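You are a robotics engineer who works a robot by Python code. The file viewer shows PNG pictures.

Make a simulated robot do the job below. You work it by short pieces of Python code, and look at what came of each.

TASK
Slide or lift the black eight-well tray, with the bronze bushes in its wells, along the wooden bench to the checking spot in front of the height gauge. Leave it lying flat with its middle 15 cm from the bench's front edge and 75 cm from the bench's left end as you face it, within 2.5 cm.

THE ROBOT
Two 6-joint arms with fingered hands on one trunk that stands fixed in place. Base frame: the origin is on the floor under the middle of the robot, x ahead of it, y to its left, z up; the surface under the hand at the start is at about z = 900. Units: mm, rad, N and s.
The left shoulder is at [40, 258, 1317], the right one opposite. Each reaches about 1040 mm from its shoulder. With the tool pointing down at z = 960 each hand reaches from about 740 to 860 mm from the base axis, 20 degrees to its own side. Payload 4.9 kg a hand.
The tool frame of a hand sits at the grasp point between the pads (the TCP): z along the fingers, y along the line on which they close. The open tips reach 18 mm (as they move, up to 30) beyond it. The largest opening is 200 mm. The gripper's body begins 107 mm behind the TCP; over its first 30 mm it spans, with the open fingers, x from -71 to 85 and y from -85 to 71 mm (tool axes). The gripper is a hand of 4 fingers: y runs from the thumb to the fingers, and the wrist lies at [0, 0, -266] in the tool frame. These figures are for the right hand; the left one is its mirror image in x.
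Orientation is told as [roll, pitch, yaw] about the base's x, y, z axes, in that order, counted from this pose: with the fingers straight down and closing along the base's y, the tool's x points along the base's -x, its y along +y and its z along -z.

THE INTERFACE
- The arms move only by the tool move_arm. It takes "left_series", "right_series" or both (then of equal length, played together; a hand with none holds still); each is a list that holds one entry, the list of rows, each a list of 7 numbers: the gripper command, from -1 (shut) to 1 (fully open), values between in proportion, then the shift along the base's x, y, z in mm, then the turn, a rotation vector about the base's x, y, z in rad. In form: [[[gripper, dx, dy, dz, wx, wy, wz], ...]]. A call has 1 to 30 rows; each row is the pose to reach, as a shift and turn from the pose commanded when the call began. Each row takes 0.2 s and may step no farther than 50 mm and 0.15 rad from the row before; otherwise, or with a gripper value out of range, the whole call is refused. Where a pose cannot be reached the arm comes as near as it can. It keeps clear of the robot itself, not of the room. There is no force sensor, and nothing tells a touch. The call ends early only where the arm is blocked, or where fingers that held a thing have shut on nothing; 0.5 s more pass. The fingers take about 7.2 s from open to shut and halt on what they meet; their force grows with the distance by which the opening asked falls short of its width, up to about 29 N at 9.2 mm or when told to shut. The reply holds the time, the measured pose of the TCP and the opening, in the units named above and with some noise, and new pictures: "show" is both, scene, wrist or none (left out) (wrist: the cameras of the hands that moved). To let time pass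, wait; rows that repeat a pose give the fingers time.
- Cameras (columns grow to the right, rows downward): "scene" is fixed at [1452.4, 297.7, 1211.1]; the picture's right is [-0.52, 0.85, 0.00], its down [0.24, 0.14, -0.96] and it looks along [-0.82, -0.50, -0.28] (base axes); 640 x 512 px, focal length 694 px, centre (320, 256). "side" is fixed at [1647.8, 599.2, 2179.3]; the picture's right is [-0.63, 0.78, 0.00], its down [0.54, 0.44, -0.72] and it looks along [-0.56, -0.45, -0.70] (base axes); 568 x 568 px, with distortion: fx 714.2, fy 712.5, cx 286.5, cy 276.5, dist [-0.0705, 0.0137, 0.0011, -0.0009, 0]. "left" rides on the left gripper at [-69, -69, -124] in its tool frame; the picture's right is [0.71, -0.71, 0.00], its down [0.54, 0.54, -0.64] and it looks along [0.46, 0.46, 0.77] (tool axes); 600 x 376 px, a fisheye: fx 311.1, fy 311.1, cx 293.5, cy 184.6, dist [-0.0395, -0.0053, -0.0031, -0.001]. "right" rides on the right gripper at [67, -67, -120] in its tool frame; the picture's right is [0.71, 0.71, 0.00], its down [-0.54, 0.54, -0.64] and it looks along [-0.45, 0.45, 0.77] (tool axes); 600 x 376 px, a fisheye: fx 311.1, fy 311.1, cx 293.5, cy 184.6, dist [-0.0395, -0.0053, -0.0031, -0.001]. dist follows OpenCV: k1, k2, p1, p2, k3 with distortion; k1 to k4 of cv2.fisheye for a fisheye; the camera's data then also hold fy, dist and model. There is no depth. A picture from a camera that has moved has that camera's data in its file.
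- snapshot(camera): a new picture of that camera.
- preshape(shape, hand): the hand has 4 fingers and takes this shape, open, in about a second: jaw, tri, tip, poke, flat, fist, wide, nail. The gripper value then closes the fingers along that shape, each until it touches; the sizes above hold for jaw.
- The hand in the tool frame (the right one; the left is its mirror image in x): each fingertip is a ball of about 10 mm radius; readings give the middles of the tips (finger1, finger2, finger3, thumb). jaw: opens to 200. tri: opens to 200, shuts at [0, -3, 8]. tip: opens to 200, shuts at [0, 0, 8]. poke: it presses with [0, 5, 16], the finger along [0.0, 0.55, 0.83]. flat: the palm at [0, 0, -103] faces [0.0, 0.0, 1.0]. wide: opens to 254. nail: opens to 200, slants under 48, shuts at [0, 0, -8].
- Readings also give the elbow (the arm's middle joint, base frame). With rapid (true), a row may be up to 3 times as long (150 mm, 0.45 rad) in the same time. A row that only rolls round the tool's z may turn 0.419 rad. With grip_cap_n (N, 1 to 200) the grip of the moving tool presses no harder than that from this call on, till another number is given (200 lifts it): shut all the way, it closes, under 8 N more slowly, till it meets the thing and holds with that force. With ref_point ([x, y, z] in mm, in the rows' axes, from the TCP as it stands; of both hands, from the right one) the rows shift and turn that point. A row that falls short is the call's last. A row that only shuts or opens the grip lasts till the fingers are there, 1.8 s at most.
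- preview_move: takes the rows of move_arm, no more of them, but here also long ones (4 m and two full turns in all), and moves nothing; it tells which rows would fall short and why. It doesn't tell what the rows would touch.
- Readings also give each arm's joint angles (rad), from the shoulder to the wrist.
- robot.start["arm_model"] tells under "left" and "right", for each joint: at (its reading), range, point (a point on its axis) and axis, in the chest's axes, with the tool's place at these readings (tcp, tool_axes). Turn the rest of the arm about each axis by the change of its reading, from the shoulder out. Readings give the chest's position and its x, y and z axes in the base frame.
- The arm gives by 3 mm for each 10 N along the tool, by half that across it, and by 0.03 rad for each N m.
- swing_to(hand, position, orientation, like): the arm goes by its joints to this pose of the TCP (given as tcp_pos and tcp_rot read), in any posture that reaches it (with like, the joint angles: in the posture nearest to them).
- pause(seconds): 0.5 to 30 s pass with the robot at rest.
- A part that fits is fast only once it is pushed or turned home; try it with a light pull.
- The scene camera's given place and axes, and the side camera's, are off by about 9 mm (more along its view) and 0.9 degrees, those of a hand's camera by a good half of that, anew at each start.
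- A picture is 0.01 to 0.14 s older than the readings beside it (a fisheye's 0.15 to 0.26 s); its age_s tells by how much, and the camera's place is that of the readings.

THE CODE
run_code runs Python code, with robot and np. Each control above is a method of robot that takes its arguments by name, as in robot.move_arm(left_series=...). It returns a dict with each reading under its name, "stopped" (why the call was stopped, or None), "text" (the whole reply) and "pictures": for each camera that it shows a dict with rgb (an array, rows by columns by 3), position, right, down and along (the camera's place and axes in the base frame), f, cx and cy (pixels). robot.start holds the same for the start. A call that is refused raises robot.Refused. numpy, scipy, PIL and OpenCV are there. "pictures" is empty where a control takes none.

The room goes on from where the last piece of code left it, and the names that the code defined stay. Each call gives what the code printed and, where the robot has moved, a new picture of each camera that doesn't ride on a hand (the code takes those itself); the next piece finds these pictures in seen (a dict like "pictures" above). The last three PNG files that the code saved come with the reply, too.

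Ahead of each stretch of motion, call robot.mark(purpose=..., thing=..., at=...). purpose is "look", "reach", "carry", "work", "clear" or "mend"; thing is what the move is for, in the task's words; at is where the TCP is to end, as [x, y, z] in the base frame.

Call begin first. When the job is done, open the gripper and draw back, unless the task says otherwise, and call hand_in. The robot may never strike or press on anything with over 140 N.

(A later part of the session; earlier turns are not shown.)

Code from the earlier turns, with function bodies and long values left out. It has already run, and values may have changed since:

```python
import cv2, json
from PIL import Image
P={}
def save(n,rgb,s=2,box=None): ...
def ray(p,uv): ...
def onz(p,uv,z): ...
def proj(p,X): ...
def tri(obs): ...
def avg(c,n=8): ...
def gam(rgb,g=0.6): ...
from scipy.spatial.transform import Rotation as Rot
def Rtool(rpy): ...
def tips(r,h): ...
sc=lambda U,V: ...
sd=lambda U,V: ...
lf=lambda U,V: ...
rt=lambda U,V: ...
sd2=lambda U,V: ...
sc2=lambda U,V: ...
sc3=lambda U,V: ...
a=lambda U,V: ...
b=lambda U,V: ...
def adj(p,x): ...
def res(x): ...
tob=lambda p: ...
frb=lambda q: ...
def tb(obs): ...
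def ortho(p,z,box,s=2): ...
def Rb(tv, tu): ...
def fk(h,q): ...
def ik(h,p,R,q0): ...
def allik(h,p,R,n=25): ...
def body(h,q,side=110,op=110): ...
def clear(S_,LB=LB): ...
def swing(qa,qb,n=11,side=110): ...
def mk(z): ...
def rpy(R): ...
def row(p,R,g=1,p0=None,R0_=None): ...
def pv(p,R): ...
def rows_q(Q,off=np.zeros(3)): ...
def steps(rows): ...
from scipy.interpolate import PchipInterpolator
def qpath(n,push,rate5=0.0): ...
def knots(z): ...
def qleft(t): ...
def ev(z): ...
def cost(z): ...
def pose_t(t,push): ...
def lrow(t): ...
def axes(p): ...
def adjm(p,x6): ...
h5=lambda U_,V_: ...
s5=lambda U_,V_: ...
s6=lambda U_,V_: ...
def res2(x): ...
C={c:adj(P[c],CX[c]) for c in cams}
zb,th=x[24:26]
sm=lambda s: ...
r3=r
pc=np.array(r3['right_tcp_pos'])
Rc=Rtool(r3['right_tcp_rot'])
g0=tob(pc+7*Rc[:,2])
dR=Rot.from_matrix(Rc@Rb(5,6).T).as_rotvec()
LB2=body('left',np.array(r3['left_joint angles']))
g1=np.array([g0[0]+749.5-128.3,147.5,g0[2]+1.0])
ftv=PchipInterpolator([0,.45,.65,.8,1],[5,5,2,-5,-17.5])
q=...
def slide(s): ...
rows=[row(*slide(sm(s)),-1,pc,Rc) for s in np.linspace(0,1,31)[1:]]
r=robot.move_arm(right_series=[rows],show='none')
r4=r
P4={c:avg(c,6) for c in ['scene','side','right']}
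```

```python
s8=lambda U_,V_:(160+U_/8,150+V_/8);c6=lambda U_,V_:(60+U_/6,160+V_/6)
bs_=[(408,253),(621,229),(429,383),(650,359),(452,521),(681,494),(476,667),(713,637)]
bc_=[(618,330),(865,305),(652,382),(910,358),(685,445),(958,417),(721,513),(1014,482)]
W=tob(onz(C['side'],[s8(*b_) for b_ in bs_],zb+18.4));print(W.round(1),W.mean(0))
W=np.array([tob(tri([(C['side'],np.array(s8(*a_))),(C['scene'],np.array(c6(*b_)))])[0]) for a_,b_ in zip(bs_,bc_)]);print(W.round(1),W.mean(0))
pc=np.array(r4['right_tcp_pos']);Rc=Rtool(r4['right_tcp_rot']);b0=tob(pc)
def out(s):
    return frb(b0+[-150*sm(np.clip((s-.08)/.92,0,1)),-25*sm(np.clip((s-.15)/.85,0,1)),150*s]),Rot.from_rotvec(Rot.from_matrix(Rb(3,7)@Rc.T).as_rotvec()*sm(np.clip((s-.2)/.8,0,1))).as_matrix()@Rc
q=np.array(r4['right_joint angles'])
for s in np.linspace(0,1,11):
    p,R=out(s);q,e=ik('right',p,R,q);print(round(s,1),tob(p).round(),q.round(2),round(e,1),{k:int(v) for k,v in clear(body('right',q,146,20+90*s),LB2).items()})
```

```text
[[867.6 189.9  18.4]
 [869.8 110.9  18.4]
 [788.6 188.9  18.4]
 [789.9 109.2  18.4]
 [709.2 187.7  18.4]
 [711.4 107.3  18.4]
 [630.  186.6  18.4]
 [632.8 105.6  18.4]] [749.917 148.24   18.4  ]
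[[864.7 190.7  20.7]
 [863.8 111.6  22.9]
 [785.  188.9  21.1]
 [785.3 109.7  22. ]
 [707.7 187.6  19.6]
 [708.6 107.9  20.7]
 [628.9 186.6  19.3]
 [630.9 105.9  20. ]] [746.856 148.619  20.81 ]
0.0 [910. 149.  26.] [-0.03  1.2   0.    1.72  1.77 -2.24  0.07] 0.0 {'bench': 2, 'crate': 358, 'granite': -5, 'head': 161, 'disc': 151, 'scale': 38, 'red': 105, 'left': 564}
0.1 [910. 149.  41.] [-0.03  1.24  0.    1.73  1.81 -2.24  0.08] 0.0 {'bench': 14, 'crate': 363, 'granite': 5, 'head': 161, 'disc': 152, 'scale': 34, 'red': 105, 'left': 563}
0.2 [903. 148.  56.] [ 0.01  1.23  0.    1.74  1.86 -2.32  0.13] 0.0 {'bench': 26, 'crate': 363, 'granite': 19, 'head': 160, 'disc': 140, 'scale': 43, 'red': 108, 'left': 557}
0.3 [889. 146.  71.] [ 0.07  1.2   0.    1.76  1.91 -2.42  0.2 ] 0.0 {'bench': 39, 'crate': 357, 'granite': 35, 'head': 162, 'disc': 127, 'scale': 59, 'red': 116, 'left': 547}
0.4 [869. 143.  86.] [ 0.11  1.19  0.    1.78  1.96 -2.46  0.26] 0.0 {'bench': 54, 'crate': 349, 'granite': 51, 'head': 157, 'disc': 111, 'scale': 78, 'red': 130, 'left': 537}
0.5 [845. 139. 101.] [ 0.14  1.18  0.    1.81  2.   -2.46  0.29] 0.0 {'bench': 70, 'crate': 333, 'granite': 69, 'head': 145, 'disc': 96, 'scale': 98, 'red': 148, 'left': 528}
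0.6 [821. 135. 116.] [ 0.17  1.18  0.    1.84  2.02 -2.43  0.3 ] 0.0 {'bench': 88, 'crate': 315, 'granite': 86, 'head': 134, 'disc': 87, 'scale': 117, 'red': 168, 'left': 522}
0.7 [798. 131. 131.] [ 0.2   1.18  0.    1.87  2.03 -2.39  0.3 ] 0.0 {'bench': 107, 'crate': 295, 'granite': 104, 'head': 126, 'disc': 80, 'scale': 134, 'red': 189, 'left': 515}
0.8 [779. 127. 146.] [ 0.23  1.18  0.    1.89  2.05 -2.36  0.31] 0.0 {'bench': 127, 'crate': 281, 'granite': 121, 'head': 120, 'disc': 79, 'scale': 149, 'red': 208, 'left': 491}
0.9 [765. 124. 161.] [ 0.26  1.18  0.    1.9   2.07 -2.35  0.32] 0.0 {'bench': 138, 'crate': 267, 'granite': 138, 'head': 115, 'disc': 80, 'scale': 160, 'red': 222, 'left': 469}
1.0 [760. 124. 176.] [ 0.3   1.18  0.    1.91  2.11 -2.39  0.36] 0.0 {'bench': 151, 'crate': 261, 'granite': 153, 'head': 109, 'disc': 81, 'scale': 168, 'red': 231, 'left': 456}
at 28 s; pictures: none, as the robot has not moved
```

```python
fs=PchipInterpolator([0,1,4,16,27,28],[0,.03,.19,.74,.995,1])
rows=[[-.86,0,0,0,0,0,0]]+[row(*out(float(fs(i))),min(1,-.86+max(0,i-4)*1.86/24),pc,Rc) for i in range(1,29)]
t=robot.preview_move(right_series=[rows])['text'];print(steps(rows),t);assert 'every' in t
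robot.mark(purpose='clear',thing='black eight-well tray',at=out(1)[0].round().tolist())
r=robot.move_arm(right_series=[rows],show='none');print(r['text']);r5=r
P5={c:avg(c,6) for c in ['scene','side','right']}
print(tob(tips(r,'right')))
im=gam(ortho(C['side']|{'rgb':P5['side']['rgb']},19.5,(520,1000,-20,340),2.5),.6).copy()
cv2.circle(im,(int(230*2.5),int(190*2.5)),int(25*2.5),(0,255,0),1);cv2.drawMarker(im,(575,475),(0,255,0))
Image.fromarray(im).save('a.png')
save('b.png',gam(P5['scene']['rgb'],.6),6,(60,160,300,300))
d=[np.clip(np.abs(P5[c]['rgb'].astype(int)-P[c]['rgb'])*3,0,255).astype(np.uint8)[:512] for c in ['scene','side']]
Image.fromarray(np.hstack(d)).save('c.png')
```

```text
(np.float64(14.0), np.float64(0.031)) every row is in reach
right fingertips at the last pose, as now bent (base frame): [[419.0, -444.0, 1055.0], [511.0, -514.0, 1069.0], [592.0, -596.0, 1084.0], [499.0, -528.0, 1067.0]]
t: 35.2
left_tcp_pos: [781.6, 104.4, 1172.3]
left_tcp_rot: [0.012, 0.008, -0.185]
left_grip_width: 200.0
left_shape: jaw
left_fingertips: [[-110.3, -0.4, 8.0], [0.2, 110.5, 8.4], [109.2, -0.3, 7.0], [-0.4, -109.4, 8.3]]
left_joint angles: [1.527, -0.209, 0.0, 0.389, 2.142, 2.494, -2.534]
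left_elbow: [407.4, 182.7, 1335.5]
right_tcp_pos: [505.3, -519.4, 1074.9]
right_tcp_rot: [0.052, -0.125, -0.722]
right_grip_width: 199.3
right_shape: tip
right_fingertips: [[146.5, -0.7, -12.7], [0.4, 109.5, 9.7], [-144.1, 0.2, -11.1], [-0.4, -110.3, 8.1]]
right_joint angles: [0.298, 1.169, 0.0, 1.911, 2.11, -2.398, 0.367]
right_elbow: [118.6, -603.5, 1185.5]
right joints allow a turn about the tool's z of: [2.618, -3.316]
chest position: [-0.0, -1.0, 1317.1]
chest axes: [[1.0, 0.0, -0.0001], [0.0, 1.0, 0.0], [0.0001, 0.0, 1.0]]
[[760.041 -23.964 168.823]
 [649.29  123.422 170.526]
 [759.97  264.564 203.515]
 [868.881 124.747 160.876]]
at 35 s; pictures: scene, side, a.png, b.png, c.png
```

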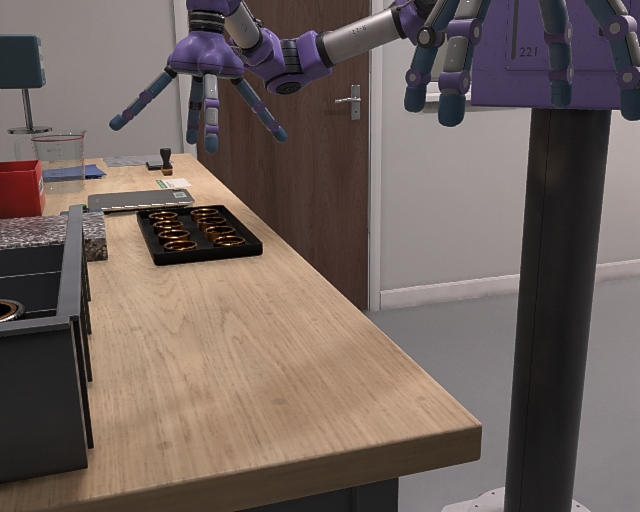

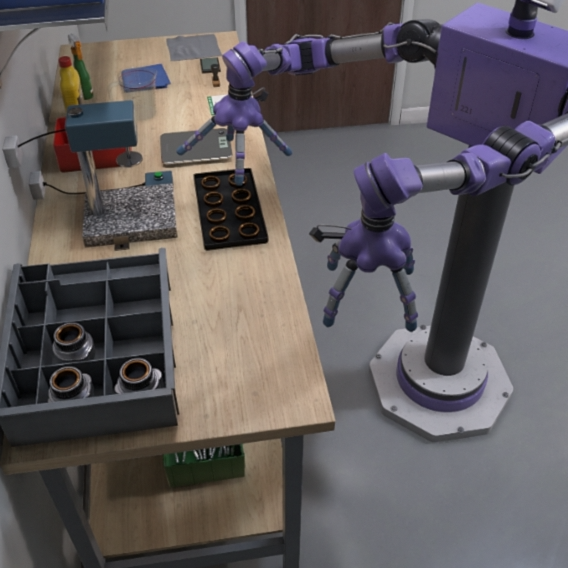

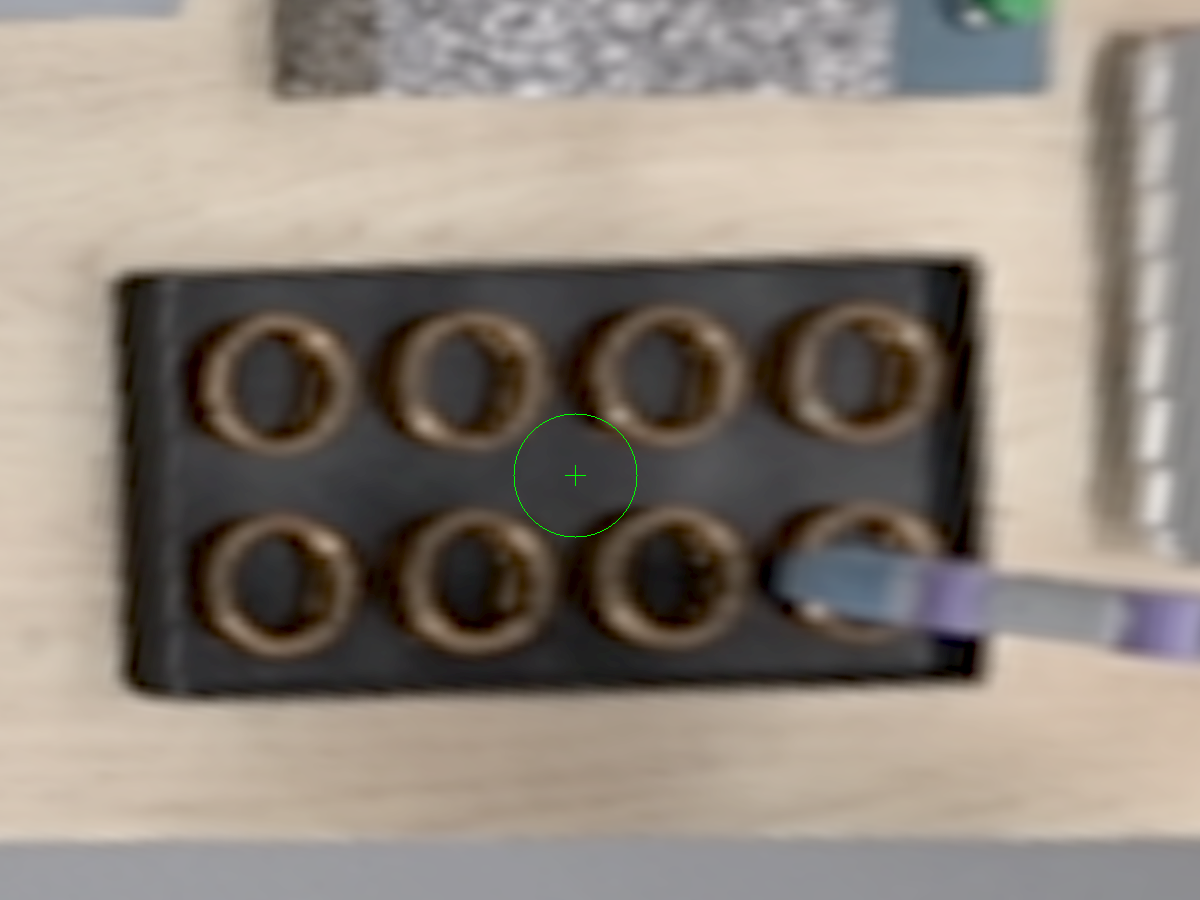

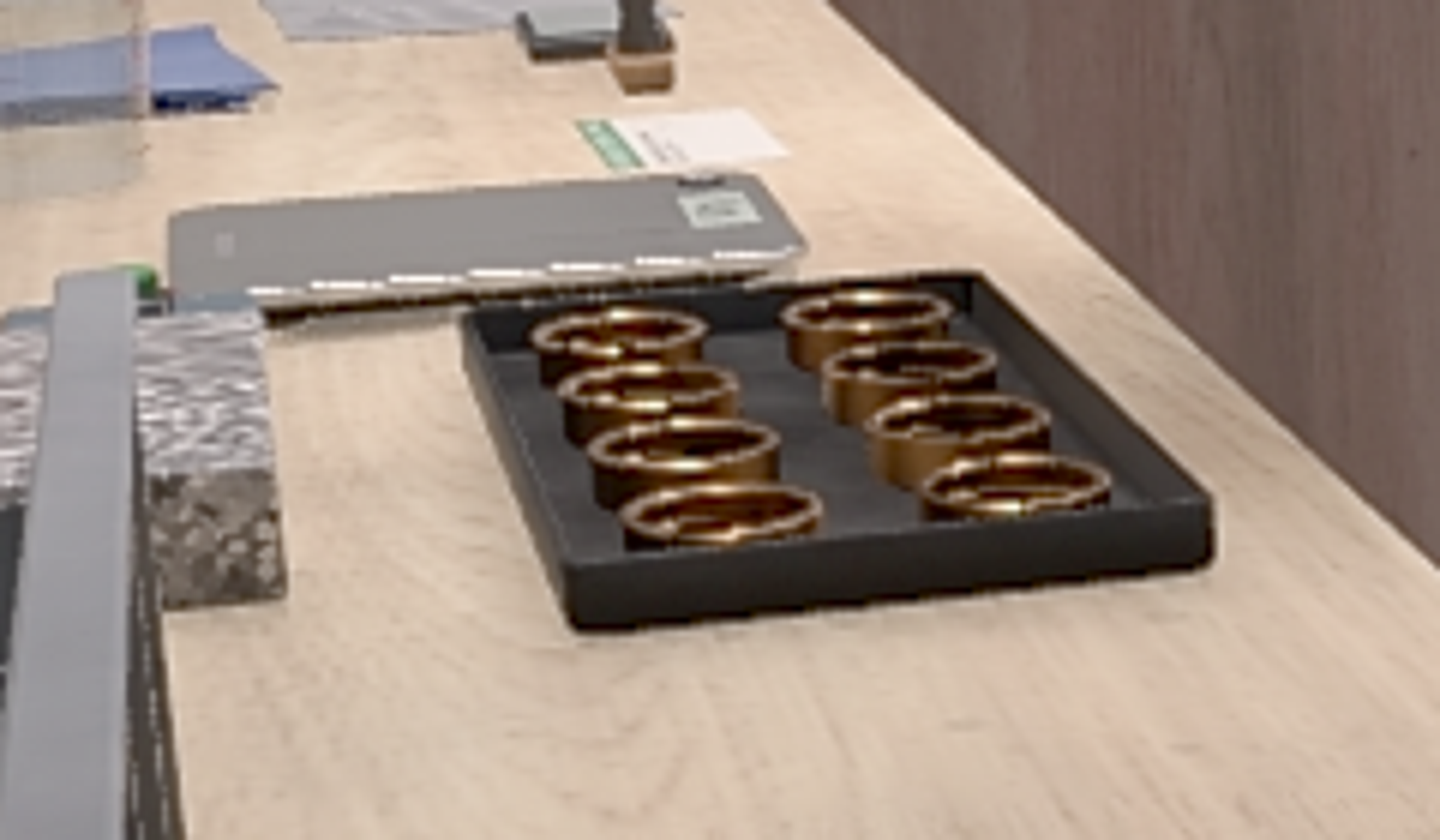

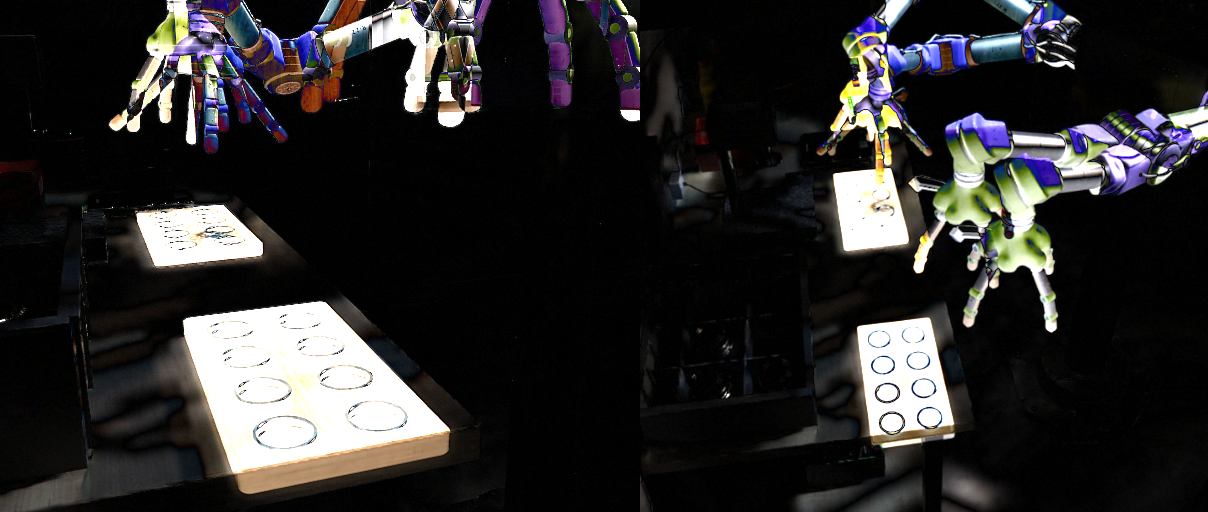

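Request:
hand_in()

```text
Handed in.
```

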